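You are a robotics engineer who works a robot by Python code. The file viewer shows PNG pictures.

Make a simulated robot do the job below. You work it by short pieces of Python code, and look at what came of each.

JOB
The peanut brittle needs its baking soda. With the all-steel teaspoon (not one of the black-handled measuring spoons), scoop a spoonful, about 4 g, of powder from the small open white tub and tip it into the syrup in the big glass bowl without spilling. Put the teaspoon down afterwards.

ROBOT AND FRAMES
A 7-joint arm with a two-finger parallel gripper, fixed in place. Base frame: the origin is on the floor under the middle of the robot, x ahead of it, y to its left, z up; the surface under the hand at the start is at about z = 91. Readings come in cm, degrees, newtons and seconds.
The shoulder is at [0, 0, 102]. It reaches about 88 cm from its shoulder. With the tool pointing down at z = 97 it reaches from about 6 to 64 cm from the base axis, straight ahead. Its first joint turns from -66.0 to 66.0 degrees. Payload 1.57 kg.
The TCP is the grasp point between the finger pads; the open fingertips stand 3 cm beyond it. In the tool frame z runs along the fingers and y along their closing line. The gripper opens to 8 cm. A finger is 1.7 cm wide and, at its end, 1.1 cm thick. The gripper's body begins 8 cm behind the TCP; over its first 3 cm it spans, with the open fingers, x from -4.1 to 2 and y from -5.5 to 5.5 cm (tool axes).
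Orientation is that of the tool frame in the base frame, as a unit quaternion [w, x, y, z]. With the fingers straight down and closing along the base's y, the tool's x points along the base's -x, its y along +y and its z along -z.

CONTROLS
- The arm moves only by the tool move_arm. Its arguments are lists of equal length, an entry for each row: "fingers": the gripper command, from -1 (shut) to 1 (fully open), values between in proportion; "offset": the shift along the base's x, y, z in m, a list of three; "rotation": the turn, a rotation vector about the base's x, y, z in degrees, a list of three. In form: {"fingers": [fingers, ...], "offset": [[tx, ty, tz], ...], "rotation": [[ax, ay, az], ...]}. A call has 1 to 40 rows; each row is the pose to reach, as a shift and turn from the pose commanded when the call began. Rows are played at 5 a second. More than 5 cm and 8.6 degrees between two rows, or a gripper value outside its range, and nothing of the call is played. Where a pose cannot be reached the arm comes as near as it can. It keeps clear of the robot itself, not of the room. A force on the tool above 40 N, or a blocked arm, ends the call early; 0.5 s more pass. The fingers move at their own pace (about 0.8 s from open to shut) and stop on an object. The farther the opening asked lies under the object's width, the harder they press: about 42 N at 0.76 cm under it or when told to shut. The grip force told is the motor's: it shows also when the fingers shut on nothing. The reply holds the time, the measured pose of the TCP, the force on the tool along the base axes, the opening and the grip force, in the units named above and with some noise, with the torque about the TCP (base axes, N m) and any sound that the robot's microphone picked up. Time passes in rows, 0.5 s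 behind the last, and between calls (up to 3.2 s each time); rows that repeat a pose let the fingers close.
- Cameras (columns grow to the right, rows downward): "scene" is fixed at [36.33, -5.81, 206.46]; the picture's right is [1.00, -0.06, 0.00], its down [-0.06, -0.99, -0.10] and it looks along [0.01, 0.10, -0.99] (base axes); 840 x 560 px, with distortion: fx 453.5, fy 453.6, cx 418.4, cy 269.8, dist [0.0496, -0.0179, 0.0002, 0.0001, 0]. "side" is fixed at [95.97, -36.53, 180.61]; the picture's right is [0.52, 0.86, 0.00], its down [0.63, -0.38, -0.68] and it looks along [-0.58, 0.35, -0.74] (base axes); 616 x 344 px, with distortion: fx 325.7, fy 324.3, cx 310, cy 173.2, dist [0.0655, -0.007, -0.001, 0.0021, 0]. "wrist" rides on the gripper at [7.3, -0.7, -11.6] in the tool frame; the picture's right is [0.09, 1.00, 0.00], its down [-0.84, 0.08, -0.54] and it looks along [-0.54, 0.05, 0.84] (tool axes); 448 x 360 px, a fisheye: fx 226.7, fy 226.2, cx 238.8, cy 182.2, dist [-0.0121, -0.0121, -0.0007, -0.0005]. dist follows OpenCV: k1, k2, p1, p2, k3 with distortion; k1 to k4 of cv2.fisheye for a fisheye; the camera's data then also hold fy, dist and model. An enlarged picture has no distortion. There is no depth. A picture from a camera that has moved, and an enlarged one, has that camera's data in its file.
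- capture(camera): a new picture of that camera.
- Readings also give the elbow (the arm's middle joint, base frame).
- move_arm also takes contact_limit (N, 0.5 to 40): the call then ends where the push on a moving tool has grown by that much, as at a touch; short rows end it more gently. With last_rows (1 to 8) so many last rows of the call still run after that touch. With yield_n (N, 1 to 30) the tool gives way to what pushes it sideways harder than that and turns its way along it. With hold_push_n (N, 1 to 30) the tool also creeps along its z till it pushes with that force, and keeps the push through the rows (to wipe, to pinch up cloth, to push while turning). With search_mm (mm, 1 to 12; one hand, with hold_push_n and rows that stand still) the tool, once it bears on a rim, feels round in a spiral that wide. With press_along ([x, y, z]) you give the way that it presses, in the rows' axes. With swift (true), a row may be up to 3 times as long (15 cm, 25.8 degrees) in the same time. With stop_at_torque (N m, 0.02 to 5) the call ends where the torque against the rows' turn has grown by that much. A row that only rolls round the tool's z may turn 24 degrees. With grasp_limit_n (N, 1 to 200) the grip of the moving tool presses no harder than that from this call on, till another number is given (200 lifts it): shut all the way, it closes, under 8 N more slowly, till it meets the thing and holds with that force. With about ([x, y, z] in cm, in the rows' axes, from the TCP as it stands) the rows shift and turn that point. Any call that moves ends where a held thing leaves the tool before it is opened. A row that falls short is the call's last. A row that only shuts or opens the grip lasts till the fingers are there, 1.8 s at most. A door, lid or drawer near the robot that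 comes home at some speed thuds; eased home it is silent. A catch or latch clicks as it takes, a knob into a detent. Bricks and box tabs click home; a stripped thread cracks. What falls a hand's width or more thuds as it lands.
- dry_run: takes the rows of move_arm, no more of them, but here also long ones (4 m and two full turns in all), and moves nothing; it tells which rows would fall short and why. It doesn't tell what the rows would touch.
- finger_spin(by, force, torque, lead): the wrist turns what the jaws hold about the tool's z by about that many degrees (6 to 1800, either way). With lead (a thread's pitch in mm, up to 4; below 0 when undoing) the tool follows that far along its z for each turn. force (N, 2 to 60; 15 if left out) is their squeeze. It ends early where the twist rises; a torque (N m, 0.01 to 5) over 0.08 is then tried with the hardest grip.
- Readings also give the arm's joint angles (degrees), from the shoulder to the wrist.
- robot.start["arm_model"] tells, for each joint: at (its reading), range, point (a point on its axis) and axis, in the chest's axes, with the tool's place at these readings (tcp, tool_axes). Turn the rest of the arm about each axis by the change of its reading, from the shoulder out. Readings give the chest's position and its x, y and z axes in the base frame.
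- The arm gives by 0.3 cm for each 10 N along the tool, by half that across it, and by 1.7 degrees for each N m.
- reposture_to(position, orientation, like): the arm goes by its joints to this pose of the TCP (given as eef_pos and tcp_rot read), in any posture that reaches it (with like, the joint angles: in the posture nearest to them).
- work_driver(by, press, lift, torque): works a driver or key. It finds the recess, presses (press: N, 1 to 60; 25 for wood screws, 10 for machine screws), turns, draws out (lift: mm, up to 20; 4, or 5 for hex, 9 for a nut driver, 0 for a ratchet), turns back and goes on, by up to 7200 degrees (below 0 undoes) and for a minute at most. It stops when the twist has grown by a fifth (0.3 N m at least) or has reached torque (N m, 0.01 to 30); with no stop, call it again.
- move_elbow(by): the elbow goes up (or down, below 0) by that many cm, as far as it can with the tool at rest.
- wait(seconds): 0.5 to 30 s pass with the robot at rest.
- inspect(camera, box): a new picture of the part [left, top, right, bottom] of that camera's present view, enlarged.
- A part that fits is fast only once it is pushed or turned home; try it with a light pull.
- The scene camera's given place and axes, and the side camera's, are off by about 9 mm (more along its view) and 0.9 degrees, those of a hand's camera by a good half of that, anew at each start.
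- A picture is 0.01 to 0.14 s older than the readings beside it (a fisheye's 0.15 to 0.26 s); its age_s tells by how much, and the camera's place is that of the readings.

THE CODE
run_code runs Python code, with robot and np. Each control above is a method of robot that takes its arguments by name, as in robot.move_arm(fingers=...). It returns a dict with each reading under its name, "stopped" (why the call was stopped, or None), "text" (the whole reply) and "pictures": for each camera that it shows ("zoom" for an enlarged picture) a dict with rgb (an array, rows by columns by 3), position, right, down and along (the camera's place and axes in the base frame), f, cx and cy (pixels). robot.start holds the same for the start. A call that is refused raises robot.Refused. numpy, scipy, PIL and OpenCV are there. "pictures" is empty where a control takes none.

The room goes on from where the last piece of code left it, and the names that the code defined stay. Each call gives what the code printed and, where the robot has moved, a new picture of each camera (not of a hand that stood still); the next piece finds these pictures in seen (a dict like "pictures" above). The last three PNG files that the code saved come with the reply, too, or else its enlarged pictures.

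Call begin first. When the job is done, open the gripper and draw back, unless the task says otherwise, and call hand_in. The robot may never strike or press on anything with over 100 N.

Request:
begin()

```text
The code runs in /workdir/runs/start0.
time: 0.0
eef_pos: [27.98, -15.23, 127.85]
tcp_rot: [0.0, 0.0, 1.0, 0.001]
ft_force: [0.0, -0.1, 0.3]
ft_torque: [0.02, -0.01, 0.0]
grip_width: 8.0
grasp_force: 0.1
joint angles: [28.4, 4.2, -2.4, 71.4, 0.0, 106.9, -28.4]
elbow: [4.2, -2.11, 139.01]
chest position: [-0.05, -0.06, 102.09]
chest axes: [[1.0, 0.0, 0.0], [0.0, 1.0, 0.0], [0.0, 0.0, 1.0]]
at 0 s; pictures: scene, wrist, side
```

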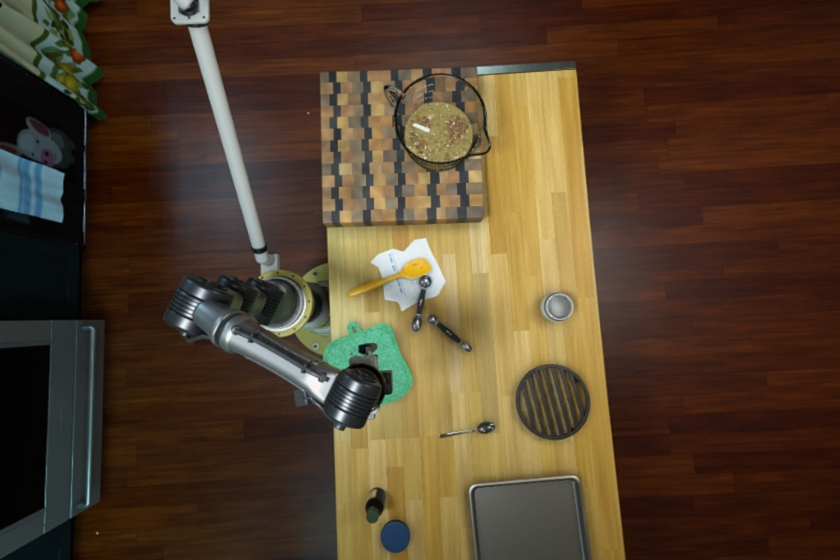

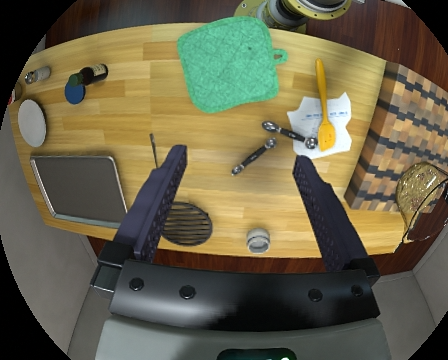

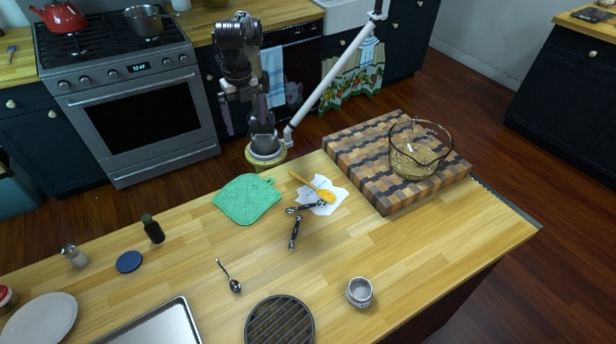

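```python
import numpy as np, cv2
from PIL import Image
print(robot.start.keys())
print(robot.start['arm_model'])
for k,v in robot.start['pictures'].items():
    print(k,{a:(b if a!='rgb' else b.shape) for a,b in v.items()})
def save(p,n):
    Image.fromarray(np.asarray(p['rgb']).astype(np.uint8)).save(n)
z1=robot.inspect(camera='scene',box=[420,395,520,465]); save(z1['pictures']['zoom'],'a.png')
z2=robot.inspect(camera='scene',box=[520,275,600,335]); save(z2['pictures']['zoom'],'b.png')
z3=robot.inspect(camera='scene',box=[360,50,520,190]); save(z3['pictures']['zoom'],'c.png')
for z in (z1,z2,z3): print({a:(b if a!='rgb' else b.shape) for a,b in z['pictures']['zoom'].items()})
```

```text
dict_keys(['stopped', 'text', 'time', 'eef_pos', 'tcp_rot', 'ft_force', 'ft_torque', 'grip_width', 'grasp_force', 'joint angles', 'elbow', 'chest position', 'chest axes', 'pictures', 'arm_model'])
{'at': [28.44, 4.17, -2.38, 71.36, 0.0, 106.85, -28.43], 'range': [[-64.0, 64.0], [-84.0, 118.0], [-26.0, 95.0], [2.0, 147.0], [-164.0, 164.0], [-115.0, 115.0], [-172.0, 172.0]], 'point': [[0.0, 0.0, -11.8], [0.0, 0.0, 0.0], [1.18, -0.64, 18.43], [4.21, -2.28, 36.81], [11.3, -6.12, 42.25], [27.92, -15.12, 47.97], [27.92, -15.12, 41.37]], 'axis': [[0.0, 0.0, -1.0], [0.4762, 0.8794, 0.0], [0.4762, 0.8794, 0.0], [0.4762, 0.8794, 0.0], [0.8416, -0.4557, 0.2898], [0.4762, 0.8793, -0.0001], [-0.0001, 0.0, -1.0]], 'slides': [False, False, False, False, False, False, False], 'tcp': [27.92, -15.12, 25.87], 'tool_axes': [[-1.0, 0.0001, 0.0001], [0.0001, 1.0, 0.0], [-0.0001, 0.0, -1.0]]}
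scene {'position': array([ 36.33,  -5.81, 206.46]), 'right': array([ 0.9979, -0.0642,  0.    ]), 'down': array([-0.0639, -0.9928, -0.1011]), 'along': array([ 0.0065,  0.1009, -0.9949]), 'f': 453.5, 'cx': 418.4, 'cy': 269.8, 'fy': 453.6, 'dist': array([ 0.0496, -0.0179,  0.0002,  0.0001,  0.    ]), 'model': 'radial', 'age_s': 0.017, 'rgb': (560, 840, 3)}
wrist {'position': array([ 20.59, -15.87, 139.43]), 'right': array([-0.0916,  0.9958,  0.001 ]), 'down': array([0.8367, 0.0764, 0.5423]), 'along': array([ 0.5399,  0.0505, -0.8401]), 'f': 226.7, 'cx': 238.8, 'cy': 182.2, 'fy': 226.2, 'dist': array([-0.0121, -0.0121, -0.0007, -0.0005]), 'model': 'fisheye', 'age_s': 0.194, 'rgb': (360, 448, 3)}
side {'position': array([ 95.97, -36.53, 180.61]), 'right': array([0.5183, 0.8552, 0.    ]), 'down': array([ 0.6301, -0.3818, -0.6762]), 'along': array([-0.5783,  0.3504, -0.7367]), 'f': 325.7, 'cx': 310.0, 'cy': 173.2, 'fy': 324.3, 'dist': array([ 0.0655, -0.007 , -0.001 ,  0.0021,  0.    ]), 'model': 'radial', 'age_s': 0.039, 'rgb': (344, 616, 3)}
{'position': array([ 36.33,  -5.81, 206.46]), 'right': array([ 0.9979, -0.0642,  0.    ]), 'down': array([-0.0639, -0.9928, -0.1011]), 'along': array([ 0.0065,  0.1009, -0.9949]), 'f': 3702.7, 'cx': 1.3, 'cy': -1015.6, 'age_s': 0.017, 'rgb': (564, 840, 3)}
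{'position': array([ 36.33,  -5.81, 206.46]), 'right': array([ 0.9979, -0.0642,  0.    ]), 'down': array([-0.0639, -0.9928, -0.1011]), 'along': array([ 0.0065,  0.1009, -0.9949]), 'f': 4281.0, 'cx': -908.5, 'cy': -48.8, 'age_s': 0.017, 'rgb': (564, 840, 3)}
{'position': array([ 36.33,  -5.81, 206.46]), 'right': array([ 0.9979, -0.0642,  0.    ]), 'down': array([-0.0639, -0.9928, -0.1011]), 'along': array([ 0.0065,  0.1009, -0.9949]), 'f': 1854.7, 'cx': 332.1, 'cy': 889.4, 'age_s': 0.017, 'rgb': (564, 840, 3)}
at 0 s; pictures: a.png, b.png, c.png
```

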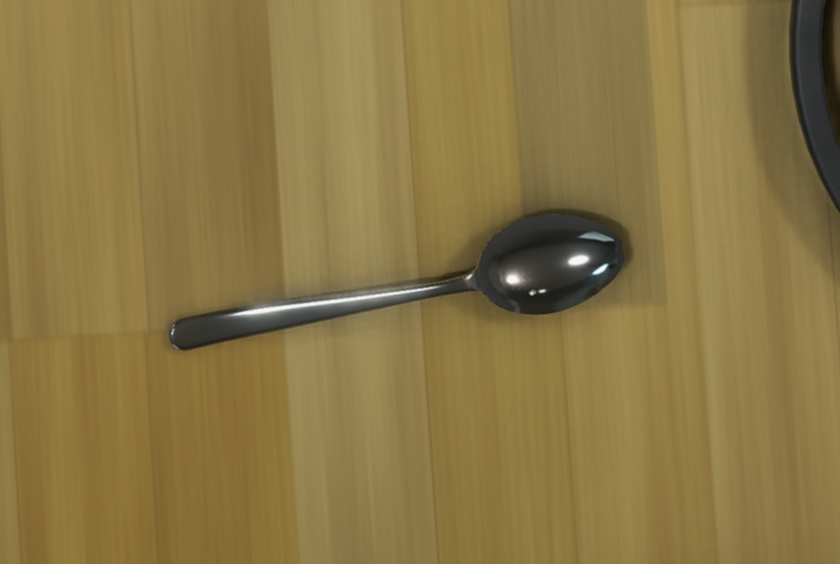

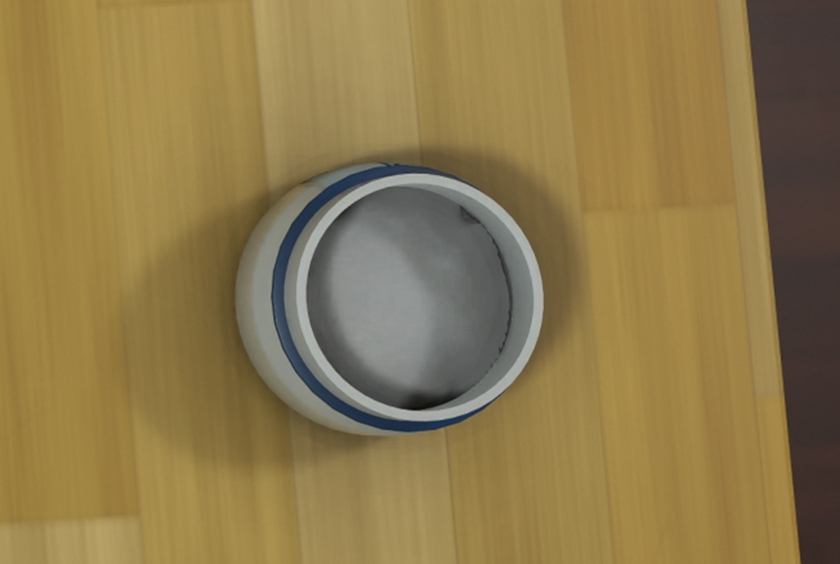

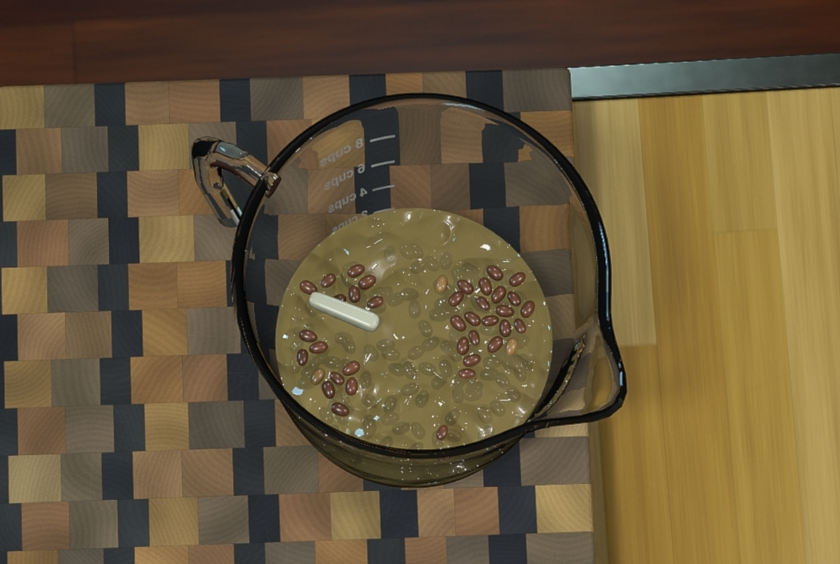

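```python
s1=robot.inspect(camera='side',box=[195,250,265,300]); save(s1['pictures']['zoom'],'a.png')
s2=robot.inspect(camera='side',box=[330,268,390,318]); save(s2['pictures']['zoom'],'b.png')
s3=robot.inspect(camera='side',box=[370,105,480,195]); save(s3['pictures']['zoom'],'c.png')
for z in (s1,s2,s3): print({a:(b if a!='rgb' else b.shape) for a,b in z['pictures']['zoom'].items()})
```

```text
{'position': array([ 95.97, -36.53, 180.61]), 'right': array([0.5183, 0.8552, 0.    ]), 'down': array([ 0.6301, -0.3818, -0.6762]), 'along': array([-0.5783,  0.3504, -0.7367]), 'f': 2266.9, 'cx': 860.3, 'cy': -532.0, 'age_s': 0.039, 'rgb': (346, 616, 3)}
{'position': array([ 95.97, -36.53, 180.61]), 'right': array([0.5183, 0.8552, 0.    ]), 'down': array([ 0.6301, -0.3818, -0.6762]), 'along': array([-0.5783,  0.3504, -0.7367]), 'f': 2285.1, 'cx': -38.6, 'cy': -661.8, 'age_s': 0.039, 'rgb': (346, 616, 3)}
{'position': array([ 95.97, -36.53, 180.61]), 'right': array([0.5183, 0.8552, 0.    ]), 'down': array([ 0.6301, -0.3818, -0.6762]), 'along': array([-0.5783,  0.3504, -0.7367]), 'f': 1254.7, 'cx': -127.8, 'cy': 262.2, 'age_s': 0.039, 'rgb': (346, 616, 3)}
at 0 s; pictures: a.png, b.png, c.png
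```

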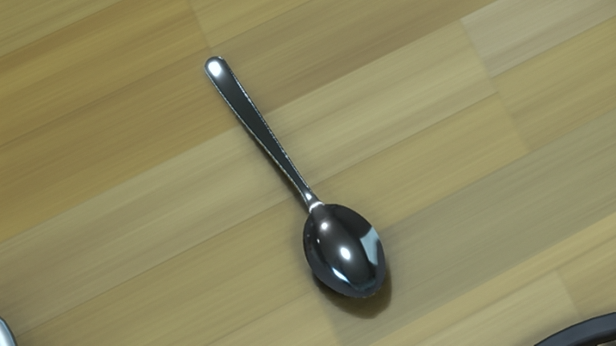

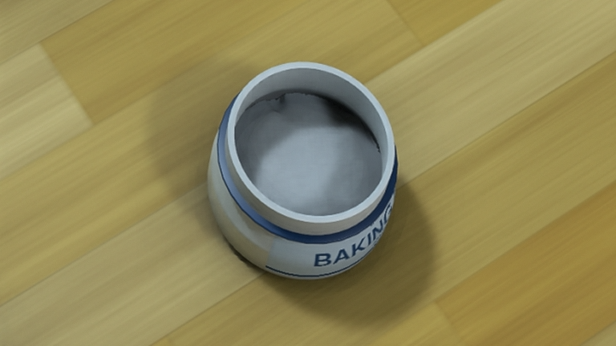

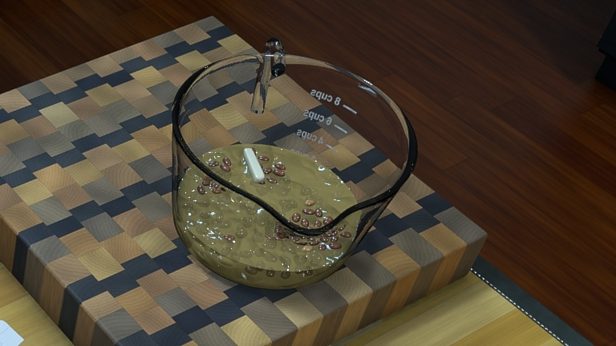

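```python
from scipy.spatial.transform import Rotation as Rot
from scipy.optimize import least_squares
np.set_printoptions(precision=2,suppress=True,linewidth=150)
def ray(p,u,v):
    fx=p['f']; fy=p.get('fy',fx)
    if 'dist' in p:
        K=np.array([[fx,0,p['cx']],[0,fy,p['cy']],[0,0,1.]])
        pts=np.array([[[u,v]]],float)
        if p['model']=='fisheye':
            x,y=(u-p['cx'])/fx,(v-p['cy'])/fy
            td=np.hypot(x,y); k=p['dist']; t=td
            for _ in range(30):
                t=td/(1+k[0]*t**2+k[1]*t**4+k[2]*t**6+k[3]*t**8)
            s=np.sin(t)/max(td,1e-9)
            d=np.array([x*s,y*s,np.cos(t)])
        else:
            x,y=cv2.undistortPoints(pts,K,np.array(p['dist']))[0,0]; d=np.array([x,y,1])
    else:
        d=np.array([(u-p['cx'])/fx,(v-p['cy'])/fy,1])
    D=d[0]*p['right']+d[1]*p['down']+d[2]*p['along']
    return np.array(p['position'],float),D/np.linalg.norm(D)
def proj(p,X):
    X=np.atleast_2d(X)-p['position']
    c=np.stack([X@p['right'],X@p['down'],X@p['along']],1)
    fx=p['f']; fy=p.get('fy',fx)
    if 'dist' in p and p['model']=='fisheye':
        r=np.hypot(c[:,0],c[:,1]); t=np.arctan2(r,c[:,2]); k=p['dist']
        td=t*(1+k[0]*t**2+k[1]*t**4+k[2]*t**6+k[3]*t**8)
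        x=c[:,0]/r*td; y=c[:,1]/r*td
    else:
        x=c[:,0]/c[:,2]; y=c[:,1]/c[:,2]
        if 'dist' in p:
            k1,k2,p1,p2,k3=p['dist']; r2=x*x+y*y; g=1+k1*r2+k2*r2**2+k3*r2**3
            x,y=x*g+2*p1*x*y+p2*(r2+2*x*x), y*g+p1*(r2+2*y*y)+2*p2*x*y
    return np.stack([fx*x+p['cx'],fy*y+p['cy']],1)
def onz(p,u,v,z):
    o,d=ray(p,u,v); return o+d*(z-o[2])/d[2]
def tri(*obs):
    A=np.zeros((3,3));b=np.zeros(3);rs=[ray(*o) for o in obs]
    for o,d in rs:
        M=np.eye(3)-np.outer(d,d);A+=M;b+=M@o
    X=np.linalg.solve(A,b)
    return X,[round(float(np.linalg.norm(np.cross(X-o,d))),2) for o,d in rs]
Z=lambda z:z['pictures']['zoom']
print('handle end',tri((Z(z1),170,335),(Z(s1),211,58)))
print('neck',tri((Z(z1),476,279),(Z(s1),316,206)))
print('tip',tri((Z(z1),624,252),(Z(s1),365,295)))
print('tub rim c',tri((Z(z2),420,297),(Z(s2),311,142)))
print('bar',tri((Z(z3),344,311),(Z(s3),254,165)))
print('spout',tri((Z(z3),618,408),(Z(s3),308,232)))
print('board corner',tri((Z(z3),570,68),(Z(s3),487,235)))
for z in (91,92): print(onz(Z(z1),170,335,z),onz(Z(z1),476,279,z),onz(Z(z1),624,252,z))
for z in (97,98): print([onz(Z(z2),*q,z) for q in [(297,297),(543,297),(420,173),(420,421),(307,297),(531,297)]])
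```

```text
handle end (array([ 39.58, -35.89,  89.12]), [0.04, 0.04])
neck (array([ 48.97, -34.55,  90.21]), [0.03, 0.03])
tip (array([ 53.52, -34.18,  90.05]), [0.13, 0.13])
tub rim c (array([71.26, -5.69, 93.87]), [0.04, 0.04])
bar (array([39.97, 39.92, 98.95]), [0.04, 0.04])
spout (array([ 54.31,  29.63, 108.02]), [0.0, 0.0])
board corner (array([55.48, 57.03, 93.97]), [0.2, 0.2])
[ 39.54 -35.37  91.  ] [ 48.89 -34.33  91.  ] [ 53.43 -33.82  91.  ]
[ 39.51 -35.11  92.  ] [ 48.78 -34.08  92.  ] [ 53.28 -33.58  92.  ]
[array([67.14, -5.52, 97.  ]), array([73.4 , -5.93, 97.  ]), array([70.57, -2.58, 97.  ]), array([69.97, -8.85, 97.  ]), array([67.39, -5.54, 97.  ]), array([73.09, -5.91, 97.  ])]
[array([66.86, -5.53, 98.  ]), array([73.06, -5.92, 98.  ]), array([70.26, -2.61, 98.  ]), array([69.66, -8.83, 98.  ]), array([67.11, -5.54, 98.  ]), array([72.76, -5.91, 98.  ])]
at 0 s; pictures: none, as the robot has not moved
```

```python
AM=robot.start['arm_model']; CH=np.array([0,0,102.0])
Q0=np.array(AM['at']); RNG=np.array(AM['range']); PT=np.array(AM['point']); AX=np.array(AM['axis']); AX=AX/np.linalg.norm(AX,axis=1)[:,None]
T0=np.array(AM['tcp']); R0=np.array(AM['tool_axes']).T
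def fk(q,pts=False):
    R=np.eye(3); t=np.zeros(3); P=[]
    for i in range(7):
        P.append(R@PT[i]+t+CH)
        Ri=Rot.from_rotvec(AX[i]*np.radians(q[i]-Q0[i])).as_matrix()
        ti=PT[i]-Ri@PT[i]
        t=R@ti+t; R=R@Ri
    if pts: return R@T0+t+CH, R@R0, np.array(P)
    return R@T0+t+CH, R@R0
def ik(p,R,q0=None,w=0.002):
    q0=Q0 if q0 is None else np.array(q0,float)
    q0=np.clip(q0,RNG[:,0]+.01,RNG[:,1]-.01)
    def f(q):
        a,b=fk(q); return np.r_[a-p,20*Rot.from_matrix(b@R.T).as_rotvec(),w*(q-q0)]
    s=least_squares(f,q0,bounds=(RNG[:,0],RNG[:,1]))
    return s.x,np.linalg.norm(s.fun[:6])
def Rz(a): return Rot.from_euler('z',a,degrees=True).as_matrix()
def Ry(a): return Rot.from_euler('y',a,degrees=True).as_matrix()
def Rx(a): return Rot.from_euler('x',a,degrees=True).as_matrix()
RD=np.diag([-1.,1,-1])
def Rtool(az,lean,top=False):
    return Rz(az)@Ry(-lean)@RD@(Rz(180) if top else np.eye(3))
for top in (False,True):
  for th0 in (45,55):
    print('top',top,'lean',th0)
    R=Rtool(7,th0,top); g=np.array([42,-35,91.]); p=g-2.7*R[:,2]
    best=[ik(p,R,[50,30,20,60,a,b,c]) for a,b,c in ((0,60,0),(60,60,120),(-60,60,-120),(60,60,-120),(-60,60,120))]
    for q,e in best:
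        if e<.1: print('  grasp',q,round(e,2))
    q=min(best,key=lambda x:x[1])[0]
    for az in (-4,5,15):
        for phi in (0,30,50):
            R=Rtool(az,th0-phi,top); d=Rz(az)@Ry(phi)@[1,0,0]; p=np.array([70.5,-5.7,93])-11.5*d-2.7*R[:,2]
            qq,e=ik(p,R,q); print('  ',az,phi,qq,round(e,2))
```

```text
top False lean 45
  grasp [  56.49    2.29   70.81   52.45   58.23   48.09 -101.95] 0.0
  grasp [  56.49   10.37   52.87   68.99   63.79   44.85 -110.03] 0.0
  grasp [  56.49   19.5    34.41   83.53   68.78   42.75 -116.92] 0.0
  grasp [  56.48   20.82   31.79   85.43 -110.6   -42.53   62.25] 0.0
   -4 0 [  5.07   8.19  45.01  81.84  92.9    0.75 -93.64] 0.0
   -4 30 [ 4.82 32.08 16.67 56.72  0.26 59.53 -0.91] 0.0
   -4 50 [  4.68  68.79  -8.8   14.5   -0.06 105.34  -0.69] 2.51
   5 0 [  11.21   12.59   38.29   85.21   89.65   11.38 -101.24] 0.0
   5 30 [  7.5   33.11  15.56  56.46   3.71  60.24 -13.93] 0.0
   5 50 [  5.38  68.81  -8.8   14.5   -0.96 105.14 -10.68] 2.56
   15 0 [  17.3    18.43   32.07   84.58   78.62   22.67 -101.77] 0.0
   15 30 [ 10.31  35.67  13.81  54.3    7.16  62.78 -27.83] 0.0
   15 50 [  6.13  68.85  -8.81  14.5   -1.93 104.5  -21.72] 2.72
top False lean 55
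  grasp [  59.78   -0.34   81.06   46.77   71.04   52.74 -113.62] 0.0
  grasp [  59.78    9.36   59.34   67.67   77.86   50.35 -124.56] 0.0
  grasp [  59.78   18.64   40.92   82.59   82.67   49.37 -132.02] 0.0
  grasp [ 59.77  17.71  42.74  81.21 -97.74 -49.43  48.63] 0.0
   -4 0 [   5.14  -15.8    91.13   50.01  109.03    0.99 -109.67] 0.0
   -4 30 [ 4.89 20.76 27.65 63.48  0.57 43.1  -1.21] 0.0
   -4 50 [ 4.73 58.95 -1.55 23.47  0.07 94.11 -0.72] 0.01
   5 0 [  12.33   -0.22   63.08   73.73  125.49   17.44 -136.91] 0.0
   5 30 [  8.5   23.04  23.97  65.1    8.21  43.78 -18.21] 0.0
   5 50 [  6.12  60.5   -2.74  22.01   0.97  95.3  -10.99] 0.01
   15 0 [  19.32   12.01   46.12   81.24  106.86   28.85 -130.46] 0.0
   15 30 [ 12.23  26.41  21.09  63.42  15.2   47.56 -35.38] 0.0
   15 50 [  7.6   67.29  -7.98  15.47   1.96 100.38 -22.17] 0.1
top True lean 45
  grasp [56.49 20.92 31.6  85.55 69.42 42.52 62.2 ] 0.0
  grasp [56.49 13.23 46.97 73.88 65.5  44.05 67.59] 0.0
  grasp [  56.48   25.09   23.4    91.22 -108.87  -41.96 -120.09] 0.0
  grasp [  56.48   29.37   15.02   96.63 -107.47  -41.55 -121.96] 0.0
  grasp [56.49  4.13 66.46 56.72 59.61 47.18 76.  ] 0.0
   -4 0 [ 5.07  8.23 44.94 81.88 93.77  0.75 85.48] 0.0
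   -4 30 [  6.59  43.25  -8.05  72.99   4.73  56.51 172.  ] 1.59
   -4 50 [  5.42  68.73  -8.81  14.65   0.15 105.25 172.  ] 3.49
   5 0 [11.21 13.38 36.78 86.31 91.5  11.38 76.87] 0.0
   5 30 [  7.5   34.05  13.39  58.04   3.72  59.9  166.05] 0.0
   5 50 [  5.38  68.81  -8.81  14.51  -0.96 105.13 169.32] 2.56
   15 0 [17.3  19.69 29.58 86.34 79.88 22.57 76.87] 0.0
   15 30 [ 10.31  36.55  11.76  55.78   7.18  62.47 152.13] 0.0
   15 50 [  6.13  68.86  -8.81  14.5   -1.93 104.49 158.28] 2.72
top True lean 55
  grasp [59.78 20.76 36.81 85.63 83.57 49.25 46.6 ] 0.0
  grasp [59.78 11.5  54.99 71.39 79.09 50.05 53.51] 0.0
  grasp [  59.77   23.2    32.12   89.01  -95.46  -49.12 -134.86] 0.0
  grasp [  59.77   28.33   22.23   95.71  -93.75  -48.96 -137.46] 0.0
  grasp [59.78  2.13 75.02 53.03 73.02 51.91 63.14] 0.0
   -4 0 [  5.14 -15.76  91.06  50.07 110.37   1.    68.98] 0.01
   -4 30 [  6.34  37.2   -7.49  86.49   5.77  38.62 172.  ] 1.08
   -4 50 [  6.12  59.7   -8.53  33.18   2.3   90.02 172.  ] 2.31
   5 0 [ 12.33   2.5   58.05  77.87 129.94  18.56  38.41] 0.0
   5 30 [  8.5   24.64  20.41  67.72   8.31  43.13 161.65] 0.0
   5 50 [  6.12  60.86  -3.64  22.67   0.97  95.17 169.01] 0.01
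   15 0 [ 19.32  14.16  42.01  84.36 108.86  29.21  47.26] 0.0
   15 30 [ 12.23  27.89  17.75  65.85  15.34  47.01 144.41] 0.0
   15 50 [  7.6   67.37  -8.13  15.55   1.96 100.38 157.84] 0.1
at 0 s; pictures: none, as the robot has not moved
```

```python
def q2R(q): return Rot.from_quat([q[1],q[2],q[3],q[0]]).as_matrix()
class S: pass
st=S(); st.p=np.array(robot.start['eef_pos']); st.R=q2R(robot.start['tcp_rot']); st.g=1.0; st.last=robot.start
def brief(r):
    R=q2R(r['tcp_rot'])
    print('t',r['time'],'pos',np.array(r['eef_pos']),'cmd',st.p,'angerr %.2f'%np.degrees(np.linalg.norm(Rot.from_matrix(R@st.R.T).as_rotvec())),'F',r['ft_force'],'T',r['ft_torque'],'w',r['grip_width'],'gf',r['grasp_force'],'q',r['joint angles'],'stop',r['stopped'])
def rows_of(poses,g=None):
    off=[list(map(float,(p-st.p)/100)) for p,R in poses]
    rot=[list(map(float,np.degrees(Rot.from_matrix(R@st.R.T).as_rotvec()))) for p,R in poses]
    g=st.g if g is None else g
    fg=[float(g)]*len(poses) if np.isscalar(g) else [float(x) for x in g]
    return dict(fingers=fg,offset=off,rotation=rot)
def sync(r):
    st.p=np.array(r['eef_pos']); st.R=q2R(r['tcp_rot'])
def play(poses,g=None,quiet=False,**kw):
    a=rows_of(poses,g)
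    r=robot.move_arm(**a,**kw); st.last=r; st.g=a['fingers'][-1]
    if r['stopped']: sync(r); print(r['text'])
    else: st.p,st.R=np.array(poses[-1][0],float),poses[-1][1]
    if not quiet: brief(r)
    return r
def interp(p0,R0,p1,R1,step=3.0,ang=6.0,smooth=False):
    rv=Rot.from_matrix(R1@R0.T).as_rotvec()
    m=max(np.linalg.norm(p1-p0)/step,np.degrees(np.linalg.norm(rv))/ang)
    n=max(1,int(np.ceil(m*(1.57 if smooth else 1))))
    s=np.arange(1,n+1)/n
    if smooth: s=(1-np.cos(np.pi*s))/2
    return [(p0+(p1-p0)*t,Rot.from_rotvec(rv*t).as_matrix()@R0) for t in s]
def go(p,R=None,g=None,step=3.0,ang=6.0,smooth=False,**kw):
    R=st.R if R is None else R
    P=interp(st.p,st.R,np.array(p,float),R,step,ang,smooth)
    while P:
        r=play(P[:40],g,**kw); P=P[40:]
        if r['stopped']: break
    return r
def dry(poses):
    return robot.dry_run(**rows_of(poses))['text']
views=[]
def snap(name=None):
    r=robot.capture(camera='wrist'); p=r['pictures']['wrist']; views.append(p); 
    if name: save(p,name)
    return p
r=go([55,-8,115],Rtool(0,0))
print(r.keys())
print(r['text'])
p=snap()
print({a:b for a,b in p.items() if a!='rgb'})
print(proj(p,[70.5,-5.7,95]))
```

```text
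t 2.8 pos [ 54.9   -7.81 115.3 ] cmd [ 55.  -8. 115.] angerr 0.11 F [0.1, 0.7, 0.0] T [0.0, 0.0, 0.03] w 8.0 gf 0.1 q [8.1, 49.9, -6.2, 27.5, 0.0, 108.9, -8.1] stop None
dict_keys(['stopped', 'text', 'time', 'eef_pos', 'tcp_rot', 'ft_force', 'ft_torque', 'grip_width', 'grasp_force', 'joint angles', 'elbow', "joints allow a turn about the tool's z of", 'chest position', 'chest axes', 'pictures'])
time: 2.8
eef_pos: [54.9, -7.81, 115.3]
tcp_rot: [0.0, 0.0, 1.0, 0.001]
ft_force: [0.1, 0.7, 0.0]
ft_torque: [0.0, 0.0, 0.03]
grip_width: 8.0
grasp_force: 0.1
joint angles: [8.1, 49.9, -6.2, 27.5, 0.0, 108.9, -8.1]
elbow: [28.96, -4.27, 124.95]
joints allow a turn about the tool's z of: [180.0, -160.0]
chest position: [-0.05, -0.06, 102.09]
chest axes: [[1.0, 0.0, 0.0], [0.0, 1.0, 0.0], [0.0, 0.0, 1.0]]
{'position': array([ 47.66,  -8.55, 126.81]), 'right': array([-0.09,  1.  , -0.  ]), 'down': array([0.84, 0.08, 0.54]), 'along': array([ 0.54,  0.05, -0.84]), 'f': 226.7, 'cx': 238.8, 'cy': 182.2, 'fy': 226.2, 'dist': array([-0.01, -0.01, -0.  , -0.  ]), 'model': 'fisheye', 'age_s': 0.182}
[[243.25 194.32]]
at 3 s; pictures: scene, wrist, side
```

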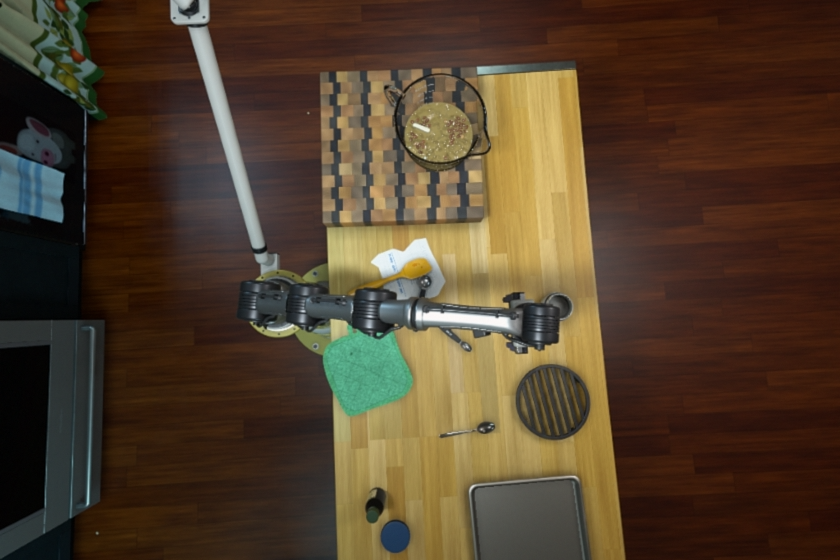

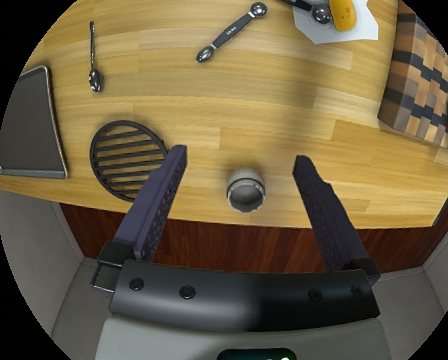

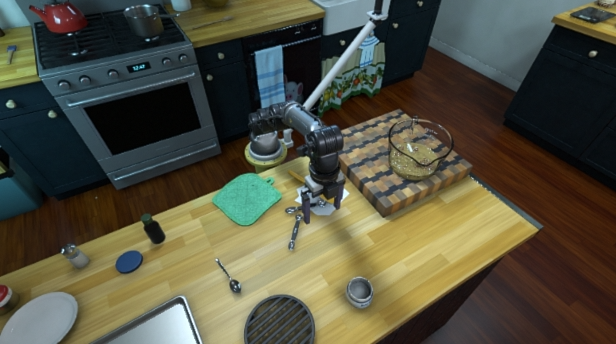

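```python
def zoom(cam,box,name=None):
    r=robot.inspect(camera=cam,box=[int(b) for b in box]); p=r['pictures']['zoom']; p['cam']=cam; p['eef']=np.array(r['eef_pos']) if 'eef_pos' in r else None; p['rot']=q2R(r['tcp_rot']) if 'tcp_rot' in r else None
    if name: save(p,name)
    return p
def wz(X,half,name=None):
    p=snap(); u,v=proj(p,X)[0]
    box=[max(0,u-half*1.24),max(0,v-half),min(448,u+half*1.24),min(360,v+half)]
    return zoom('wrist',box,name)
r=robot.wait(seconds=1); brief(r)
T1=wz([70.5,-5.7,95],35,'a.png')
print({a:b for a,b in T1.items() if a!='rgb'},T1['rgb'].shape)
go([62,-6,106],Rtool(0,5)); r=robot.wait(seconds=1); brief(r)
T2=wz([70.5,-5.7,95],50,'b.png')
print({a:b for a,b in T2.items() if a!='rgb'},T2['rgb'].shape)
```

```text
t 3.8 pos [ 54.9  -7.8 115.3] cmd [ 55.  -8. 115.] angerr 0.11 F [0.0, 0.2, -0.7] T [-0.03, 0.03, -0.01] w 8.0 gf 0.0 q [8.1, 49.9, -6.2, 27.5, 0.0, 108.9, -8.1] stop None
{'position': array([ 47.66,  -8.54, 126.81]), 'right': array([-0.09,  1.  , -0.  ]), 'down': array([0.84, 0.08, 0.54]), 'along': array([ 0.54,  0.05, -0.84]), 'f': 1135.0, 'cx': 204.4, 'cy': 162.0, 'age_s': 0.177, 'cam': 'wrist', 'eef': None, 'rot': None} (448, 448, 3)
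t 5.2 pos [ 61.96  -5.99 105.94] cmd [ 62.  -6. 106.] angerr 0.13 F [0.2, -0.3, 0.4] T [0.0, 0.0, -0.01] w 8.0 gf 0.0 q [5.6, 56.6, -2.3, 26.8, 0.4, 94.0, -5.5] stop None
t 6.2 pos [ 61.96  -6.01 106.14] cmd [ 62.  -6. 106.] angerr 0.07 F [0.3, -0.2, -1.6] T [0.02, -0.02, -0.02] w 8.0 gf 0.1 q [5.6, 56.5, -2.3, 26.9, 0.4, 94.0, -5.5] stop None
{'position': array([ 53.7 ,  -6.62, 116.88]), 'right': array([-0.09,  1.  , -0.01]), 'down': array([0.79, 0.08, 0.61]), 'along': array([ 0.61,  0.05, -0.79]), 'f': 783.1, 'cx': 238.3, 'cy': 228.2, 'age_s': 0.177, 'cam': 'wrist', 'eef': None, 'rot': None} (448, 448, 3)
at 6 s; pictures: scene, wrist, side, a.png, b.png
```

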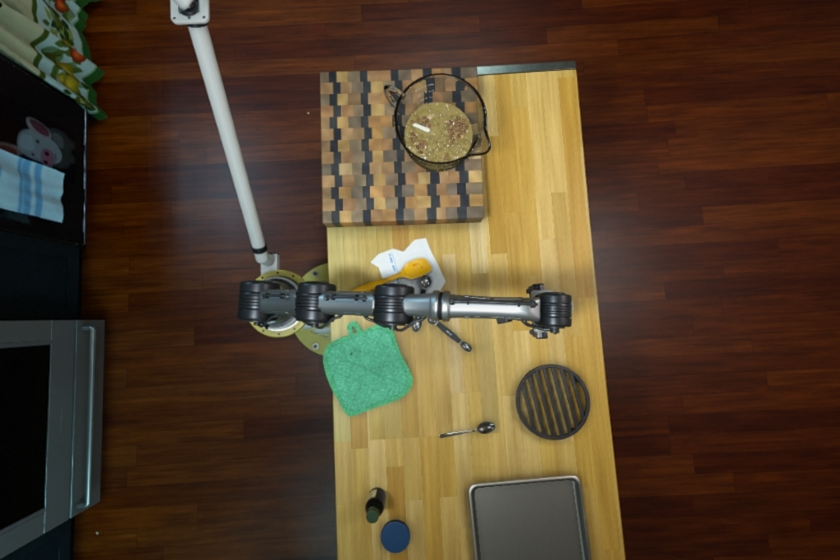

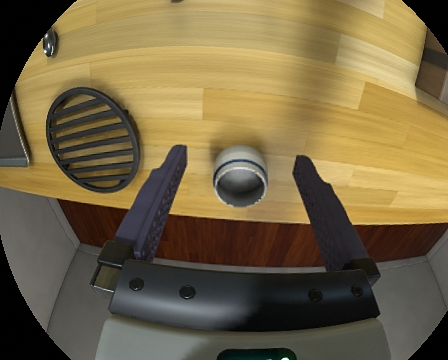

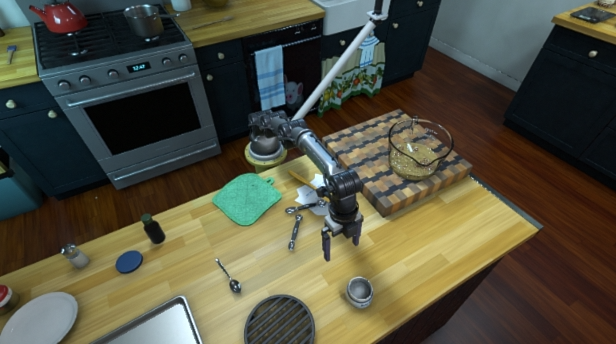

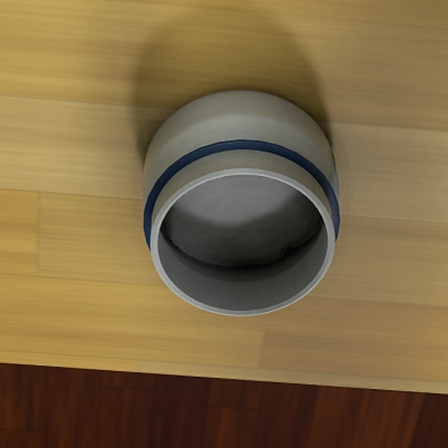

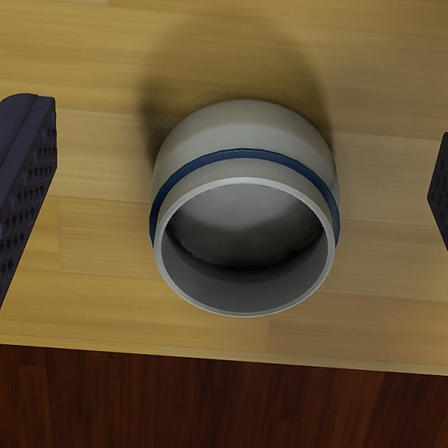

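```python
go([62,0,108],Rtool(-40,8)); r=robot.wait(seconds=1); brief(r)
T3=wz([70.5,-5.7,95],50,'a.png')
go([62,-12,108],Rtool(40,8)); r=robot.wait(seconds=1); brief(r)
T4=wz([70.5,-5.7,95],50,'b.png')
print(ik(np.array([62,-8,110.]),Rtool(30,25,True),[10,30,10,50,10,60,120]))
print(ik(np.array([62,-8,110.]),Rtool(-30,25,True),[10,30,10,50,10,60,-120]))
```

```text
t 8.2 pos [ 61.82   0.02 108.41] cmd [ 62.   0. 108.] angerr 0.30 F [-0.2, -0.1, 0.6] T [0.01, 0.01, 0.0] w 8.0 gf 0.0 q [-2.1, 55.5, -3.2, 26.1, -5.6, 95.4, 41.4] stop None
t 9.2 pos [ 61.82  -0.   108.4 ] cmd [ 62.   0. 108.] angerr 0.30 F [-0.7, -0.1, -0.6] T [-0.01, -0.03, -0.03] w 8.0 gf 0.0 q [-2.0, 55.5, -3.1, 26.1, -5.6, 95.4, 41.3] stop None
t 12.3 pos [ 61.8  -10.15 108.15] cmd [ 62. -12. 108.] angerr 11.46 F [-0.6, 0.0, -0.1] T [0.0, 0.0, 0.03] w 8.0 gf 0.0 q [11.2, 63.1, -5.2, 13.1, 5.3, 102.6, -38.3] stop None
t 13.3 pos [ 61.79 -10.13 108.13] cmd [ 62. -12. 108.] angerr 11.57 F [0.6, 0.4, 0.6] T [-0.03, -0.01, -0.03] w 8.0 gf 0.1 q [11.2, 63.1, -5.3, 13.2, 5.3, 102.6, -38.2] stop None
(array([ 13.23,  37.18,   7.97,  45.95,  17.83,  71.01, 133.61]), np.float64(0.0005782303657458678))
(array([   3.54,   33.12,   10.16,   50.26,  -12.06,   64.3 , -150.42]), np.float64(0.00040916642527616355))
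at 13 s; pictures: scene, wrist, side, a.png, b.png
```

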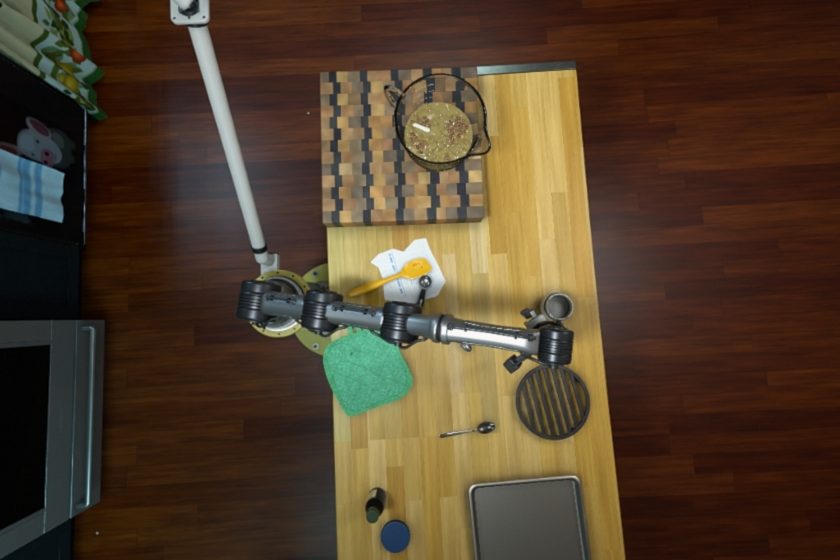

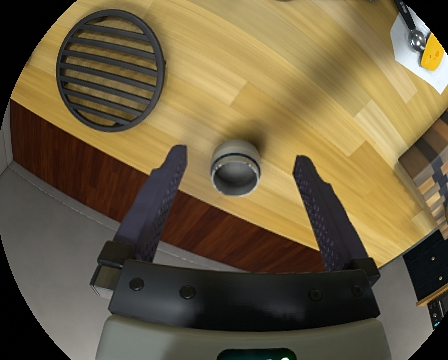

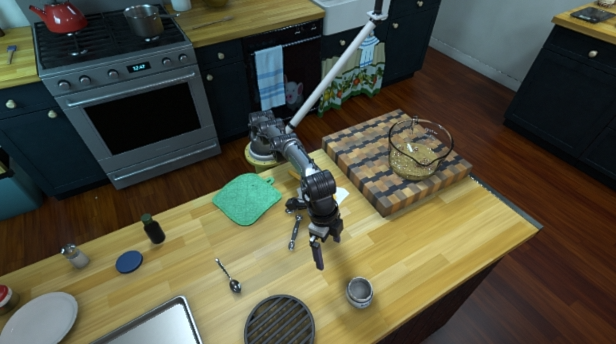

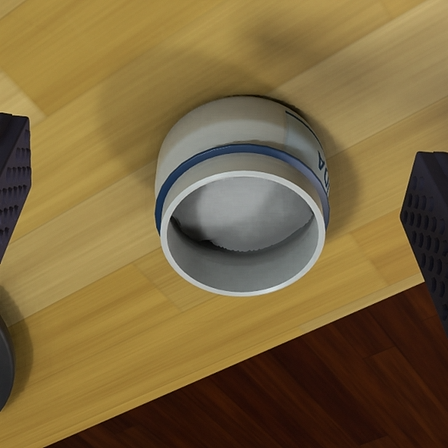

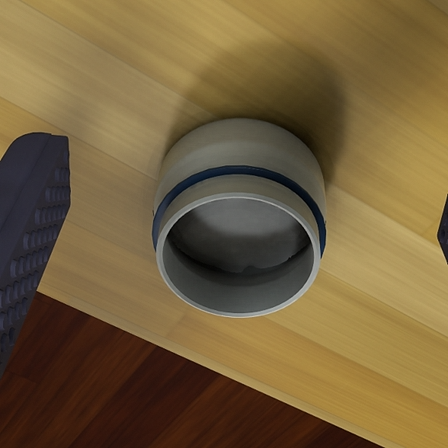

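```python
print(st.last['text'])
sync(r)
r=play([(st.p,st.R)]*2); print(r['text'])
```

```text
time: 12.3
eef_pos: [61.8, -10.15, 108.15]
tcp_rot: [0.07, -0.246, 0.967, 0.017]
ft_force: [-0.6, 0.0, -0.1]
ft_torque: [0.0, 0.0, 0.03]
grip_width: 8.0
grasp_force: 0.0
joint angles: [11.2, 63.1, -5.2, 13.1, 5.3, 102.6, -38.3]
elbow: [33.04, -6.28, 117.65]
out of reach, approached as far as the arm can: row 13 (row 13: the arm is stretched; short by 0.9 cm and 6.0 degrees)
joints allow a turn about the tool's z of: [210.0, -130.0]
chest position: [-0.05, -0.06, 102.09]
chest axes: [[1.0, 0.0, 0.0], [0.0, 1.0, 0.0], [0.0, 0.0, 1.0]]
t 13.7 pos [ 61.79 -10.13 108.13] cmd [ 61.79 -10.13 108.13] angerr 0.00 F [-0.4, -0.3, 0.4] T [-0.01, 0.0, 0.01] w 8.0 gf 0.0 q [11.2, 63.1, -5.3, 13.2, 5.3, 102.6, -38.2] stop None
time: 13.7
eef_pos: [61.79, -10.13, 108.13]
tcp_rot: [0.07, -0.245, 0.967, 0.017]
ft_force: [-0.4, -0.3, 0.4]
mean force: [0.05, 0.17, 0.02]
ft_torque: [-0.01, 0.0, 0.01]
grip_width: 8.0
grasp_force: 0.0
joint angles: [11.2, 63.1, -5.3, 13.2, 5.3, 102.6, -38.2]
elbow: [33.04, -6.28, 117.65]
joints allow a turn about the tool's z of: [210.0, -130.0]
chest position: [-0.05, -0.06, 102.09]
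chest axes: [[1.0, 0.0, 0.0], [0.0, 1.0, 0.0], [0.0, 0.0, 1.0]]
at 14 s; pictures: scene, wrist, side
```

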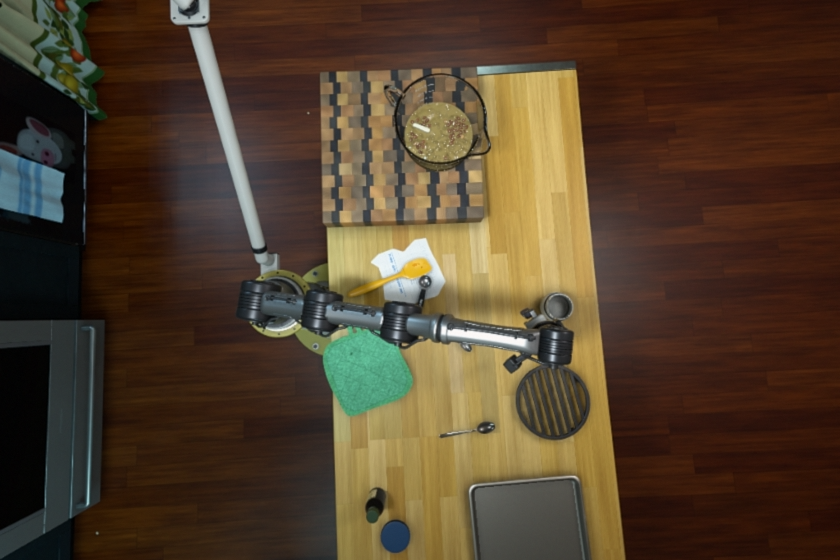

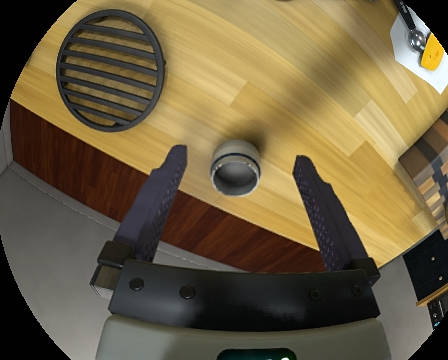

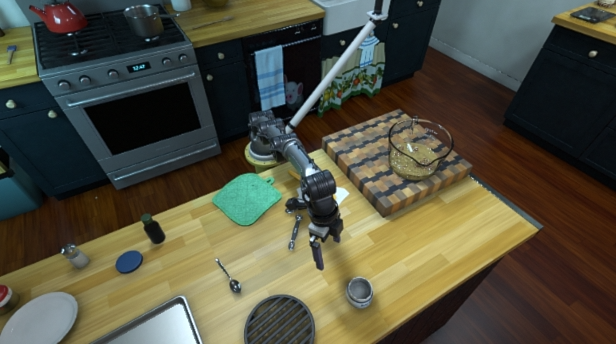

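```python
def play(poses,g=None,quiet=False,**kw):
    a=rows_of(poses,g)
    r=robot.move_arm(**a,**kw); st.last=r; st.g=a['fingers'][-1]
    short=('out of reach' in r['text']) or ('short by' in r['text'])
    if short and not r['stopped']: r['stopped']='short'
    if r['stopped']: sync(r); print(r['text'])
    else: st.p,st.R=np.array(poses[-1][0],float),poses[-1][1]
    if not quiet: brief(r)
    return r
go([52,-8,112],Rtool(0,0))
go([52,-8,112],Rtool(-80,0),ang=8)
go([52,-8,112],Rtool(-150,0),ang=8)
go([66,-8,108],Rtool(30,25,True)); r=robot.wait(seconds=1); brief(r)
T5=wz([70.5,-5.7,95],50,'a.png')
```

```text
t 15.2 pos [ 51.82  -8.1  112.03] cmd [ 52.  -8. 112.] angerr 0.26 F [0.8, 0.1, 0.2] T [0.04, -0.01, 0.01] w 8.0 gf 0.1 q [8.8, 36.2, -2.9, 55.8, 0.0, 91.0, -9.0] stop None
t 17.9 pos [ 52.02  -8.08 111.78] cmd [ 52.  -8. 112.] angerr 0.16 F [-0.5, 0.0, -0.5] T [0.05, -0.02, 0.0] w 8.0 gf 0.1 q [8.8, 36.3, -2.0, 54.8, 0.1, 91.2, 71.4] stop None
t 20.1 pos [ 52.03  -8.11 111.78] cmd [ 52.  -8. 112.] angerr 0.27 F [-0.4, -1.0, 0.2] T [0.03, 0.02, 0.02] w 8.0 gf 0.0 q [8.9, 35.8, -1.2, 54.5, 0.3, 91.0, 141.2] stop None
t 21.5 pos [ 66.16  -8.21 107.85] cmd [ 66.  -8. 108.] angerr 0.16 F [0.8, 1.3, -0.2] T [0.04, -0.03, 0.0] w 8.0 gf 0.1 q [12.6, 52.1, -2.5, 37.1, 17.3, 75.0, 135.6] stop None
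t 22.5 pos [ 66.13  -8.17 107.86] cmd [ 66.  -8. 108.] angerr 0.22 F [-1.0, -0.6, -0.8] T [0.0, -0.01, 0.04] w 8.0 gf 0.1 q [12.5, 51.9, -2.4, 37.3, 17.3, 74.8, 135.6] stop None
at 22 s; pictures: scene, wrist, side, a.png
```

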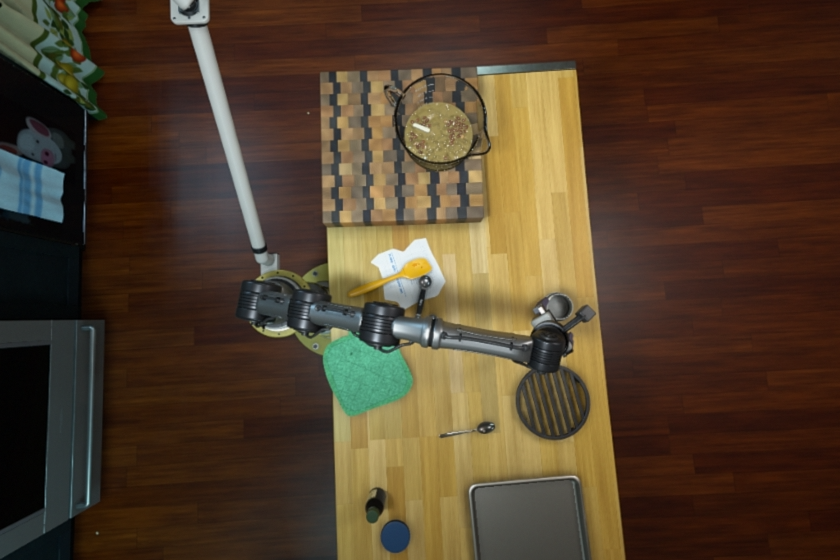

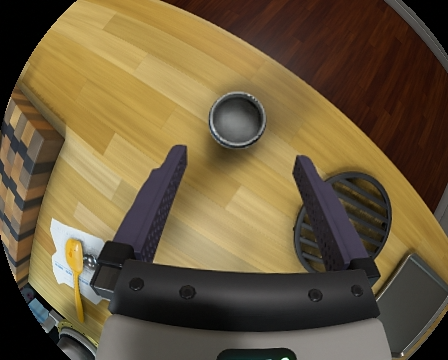

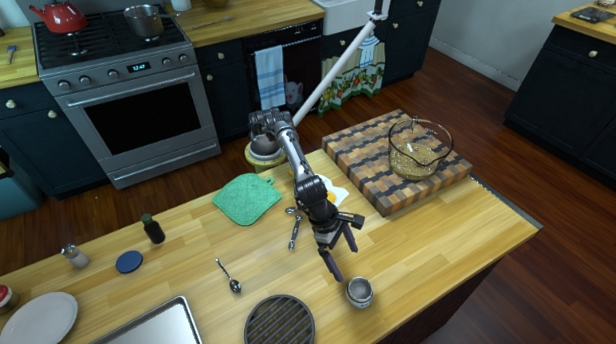

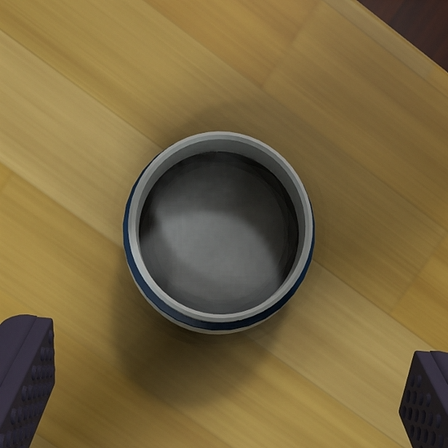

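```python
from scipy.ndimage import map_coordinates, gaussian_filter
def refine_ellipse(p,c,a,b,win=4,sign=-1):
    im=np.asarray(p['rgb']).astype(float)
    g=gaussian_filter(im[...,2],0.8)
    pts=[]
    for t in np.linspace(0,2*np.pi,72,endpoint=False):
        q=np.array([c[0]+a*np.cos(t),c[1]+b*np.sin(t)]); n=np.array([np.cos(t)/a,np.sin(t)/b]); n/=np.linalg.norm(n)
        s=np.arange(-win,win+.01,.25); L=q+s[:,None]*n
        v=map_coordinates(g,[L[:,1],L[:,0]],order=1); d=np.gradient(v)*sign
        i=np.argmax(d)
        if d[i]>1.0 and 0<i<len(s)-1: pts.append(L[i])
    return np.array(pts)
E=[(T1,(243,242),92,74),(T2,(245,247),91,70),(T3,(243,233.5),83,62.5),(T4,(238.5,255),82.5,63),(T5,(219,223),90,92)]
RP=[(p,refine_ellipse(p,c,a,b,3)) for p,c,a,b in E]
print([len(x[1]) for x in RP])
# nominal camera in the tool frame
w0=robot.start['pictures']['wrist']
def camR(p): return np.stack([p['right'],p['down'],p['along']],1)
def corr(p,h):
    q=dict(p); C=camR(p); q['position']=np.array(p['position'])+C@h[:3]
    C2=C@Rot.from_rotvec(np.radians(h[3:6])).as_matrix(); q['right'],q['down'],q['along']=C2.T
    return q
def rimres(p,pts,c,r):
    o=np.array(p['position']); d=((pts[:,0]-p['cx'])/p['f'])[:,None]*p['right']+((pts[:,1]-p['cy'])/p['f'])[:,None]*p['down']+p['along']
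    X=o+d*((c[2]-o[2])/d[:,2])[:,None]
    return np.hypot(X[:,0]-c[0],X[:,1]-c[1])-r
def f(x,useh):
    h=x[4:]*useh
    return np.r_[np.concatenate([rimres(corr(p,h),pts,x[:3],x[3])/0.05/np.sqrt(len(pts)/5) for p,pts in RP]),x[4:7]/.35,x[7:]/.35]
for useh in (0,1):
    s=least_squares(f,np.r_[70.5,-5.7,96,3.1,np.zeros(6)],args=(useh,),loss='soft_l1'); print(s.x,s.cost)
    print([np.std(rimres(corr(p,s.x[4:]*useh),pts,s.x[:3],s.x[3])).round(3) for p,pts in RP])
    print(np.sqrt(np.diag(np.linalg.inv(s.jac.T@s.jac))))
```

```text
[72, 71, 71, 72, 62]
[70.76 -5.06 95.96  3.13  0.    0.    0.    0.    0.    0.  ] 41.64500598692753
[np.float64(0.076), np.float64(0.067), np.float64(0.075), np.float64(0.077), np.float64(0.15)]
[0.03 0.02 0.04 0.01 0.35 0.35 0.35 0.35 0.35 0.35]
[70.83 -5.   95.77  3.19 -0.28 -0.25 -0.38 -0.33  0.51 -0.8 ] 15.807927057685342
[np.float64(0.021), np.float64(0.05), np.float64(0.059), np.float64(0.044), np.float64(0.039)]
[0.05 0.04 0.13 0.03 0.14 0.14 0.35 0.18 0.23 0.6 ]
at 22 s; pictures: none, as the robot has not moved
```

```python
SC=np.array([46.5,-34.5,90.5])
go([50,-22,112],Rtool(20,25,True))
go([42,-35,106],Rtool(7,35,True)); r=robot.wait(seconds=1); brief(r)
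P1=wz(SC,75,'a.png')
go([44,-32,103],Rtool(60,10,True)); r=robot.wait(seconds=1); brief(r)
P2=wz(SC,85,'b.png')
go([47,-29,102],Rtool(97,0,True)); r=robot.wait(seconds=1); brief(r)
P3=wz(SC,85,'c.png')
```

```text
t 24.4 pos [ 49.77 -21.95 111.87] cmd [ 50. -22. 112.] angerr 0.34 F [-0.7, 0.4, -0.4] T [-0.01, 0.01, 0.0] w 8.0 gf 0.1 q [31.7, 23.1, 6.7, 69.4, 21.5, 66.0, 122.0] stop None
t 26.0 pos [ 41.89 -35.06 105.81] cmd [ 42. -35. 106.] angerr 0.36 F [0.3, 0.0, -0.4] T [0.02, 0.02, -0.02] w 8.0 gf 0.0 q [51.6, 19.6, 15.0, 79.3, 38.4, 52.7, 101.1] stop None
t 27.0 pos [ 41.89 -35.02 105.82] cmd [ 42. -35. 106.] angerr 0.30 F [-0.4, -0.1, 0.4] T [0.05, 0.01, -0.03] w 8.0 gf 0.0 q [51.5, 19.5, 15.0, 79.3, 38.2, 52.6, 101.3] stop None
t 29.4 pos [ 43.99 -31.99 102.91] cmd [ 44. -32. 103.] angerr 0.43 F [-0.8, 0.7, 0.1] T [0.01, 0.0, -0.03] w 8.0 gf 0.0 q [40.1, 36.6, 7.3, 58.7, 10.1, 79.4, 77.6] stop None
t 30.4 pos [ 43.99 -31.99 102.9 ] cmd [ 44. -32. 103.] angerr 0.29 F [-0.1, -0.8, 0.4] T [-0.02, -0.01, -0.01] w 8.0 gf 0.0 q [40.1, 36.6, 7.3, 58.7, 10.2, 79.3, 77.7] stop None
t 32.3 pos [ 47.1  -28.96 101.76] cmd [ 47. -29. 102.] angerr 0.25 F [0.6, -0.2, 0.0] T [-0.01, 0.03, 0.03] w 8.0 gf 0.0 q [31.6, 37.4, 7.8, 57.8, 0.1, 77.1, 51.2] stop None
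t 33.3 pos [ 47.11 -28.98 101.74] cmd [ 47. -29. 102.] angerr 0.26 F [-0.8, -0.3, -0.1] T [0.02, 0.01, 0.0] w 8.0 gf 0.0 q [31.6, 37.5, 7.8, 57.7, 0.2, 77.2, 51.3] stop None
at 33 s; pictures: scene, wrist, side, a.png, b.png, c.png
```

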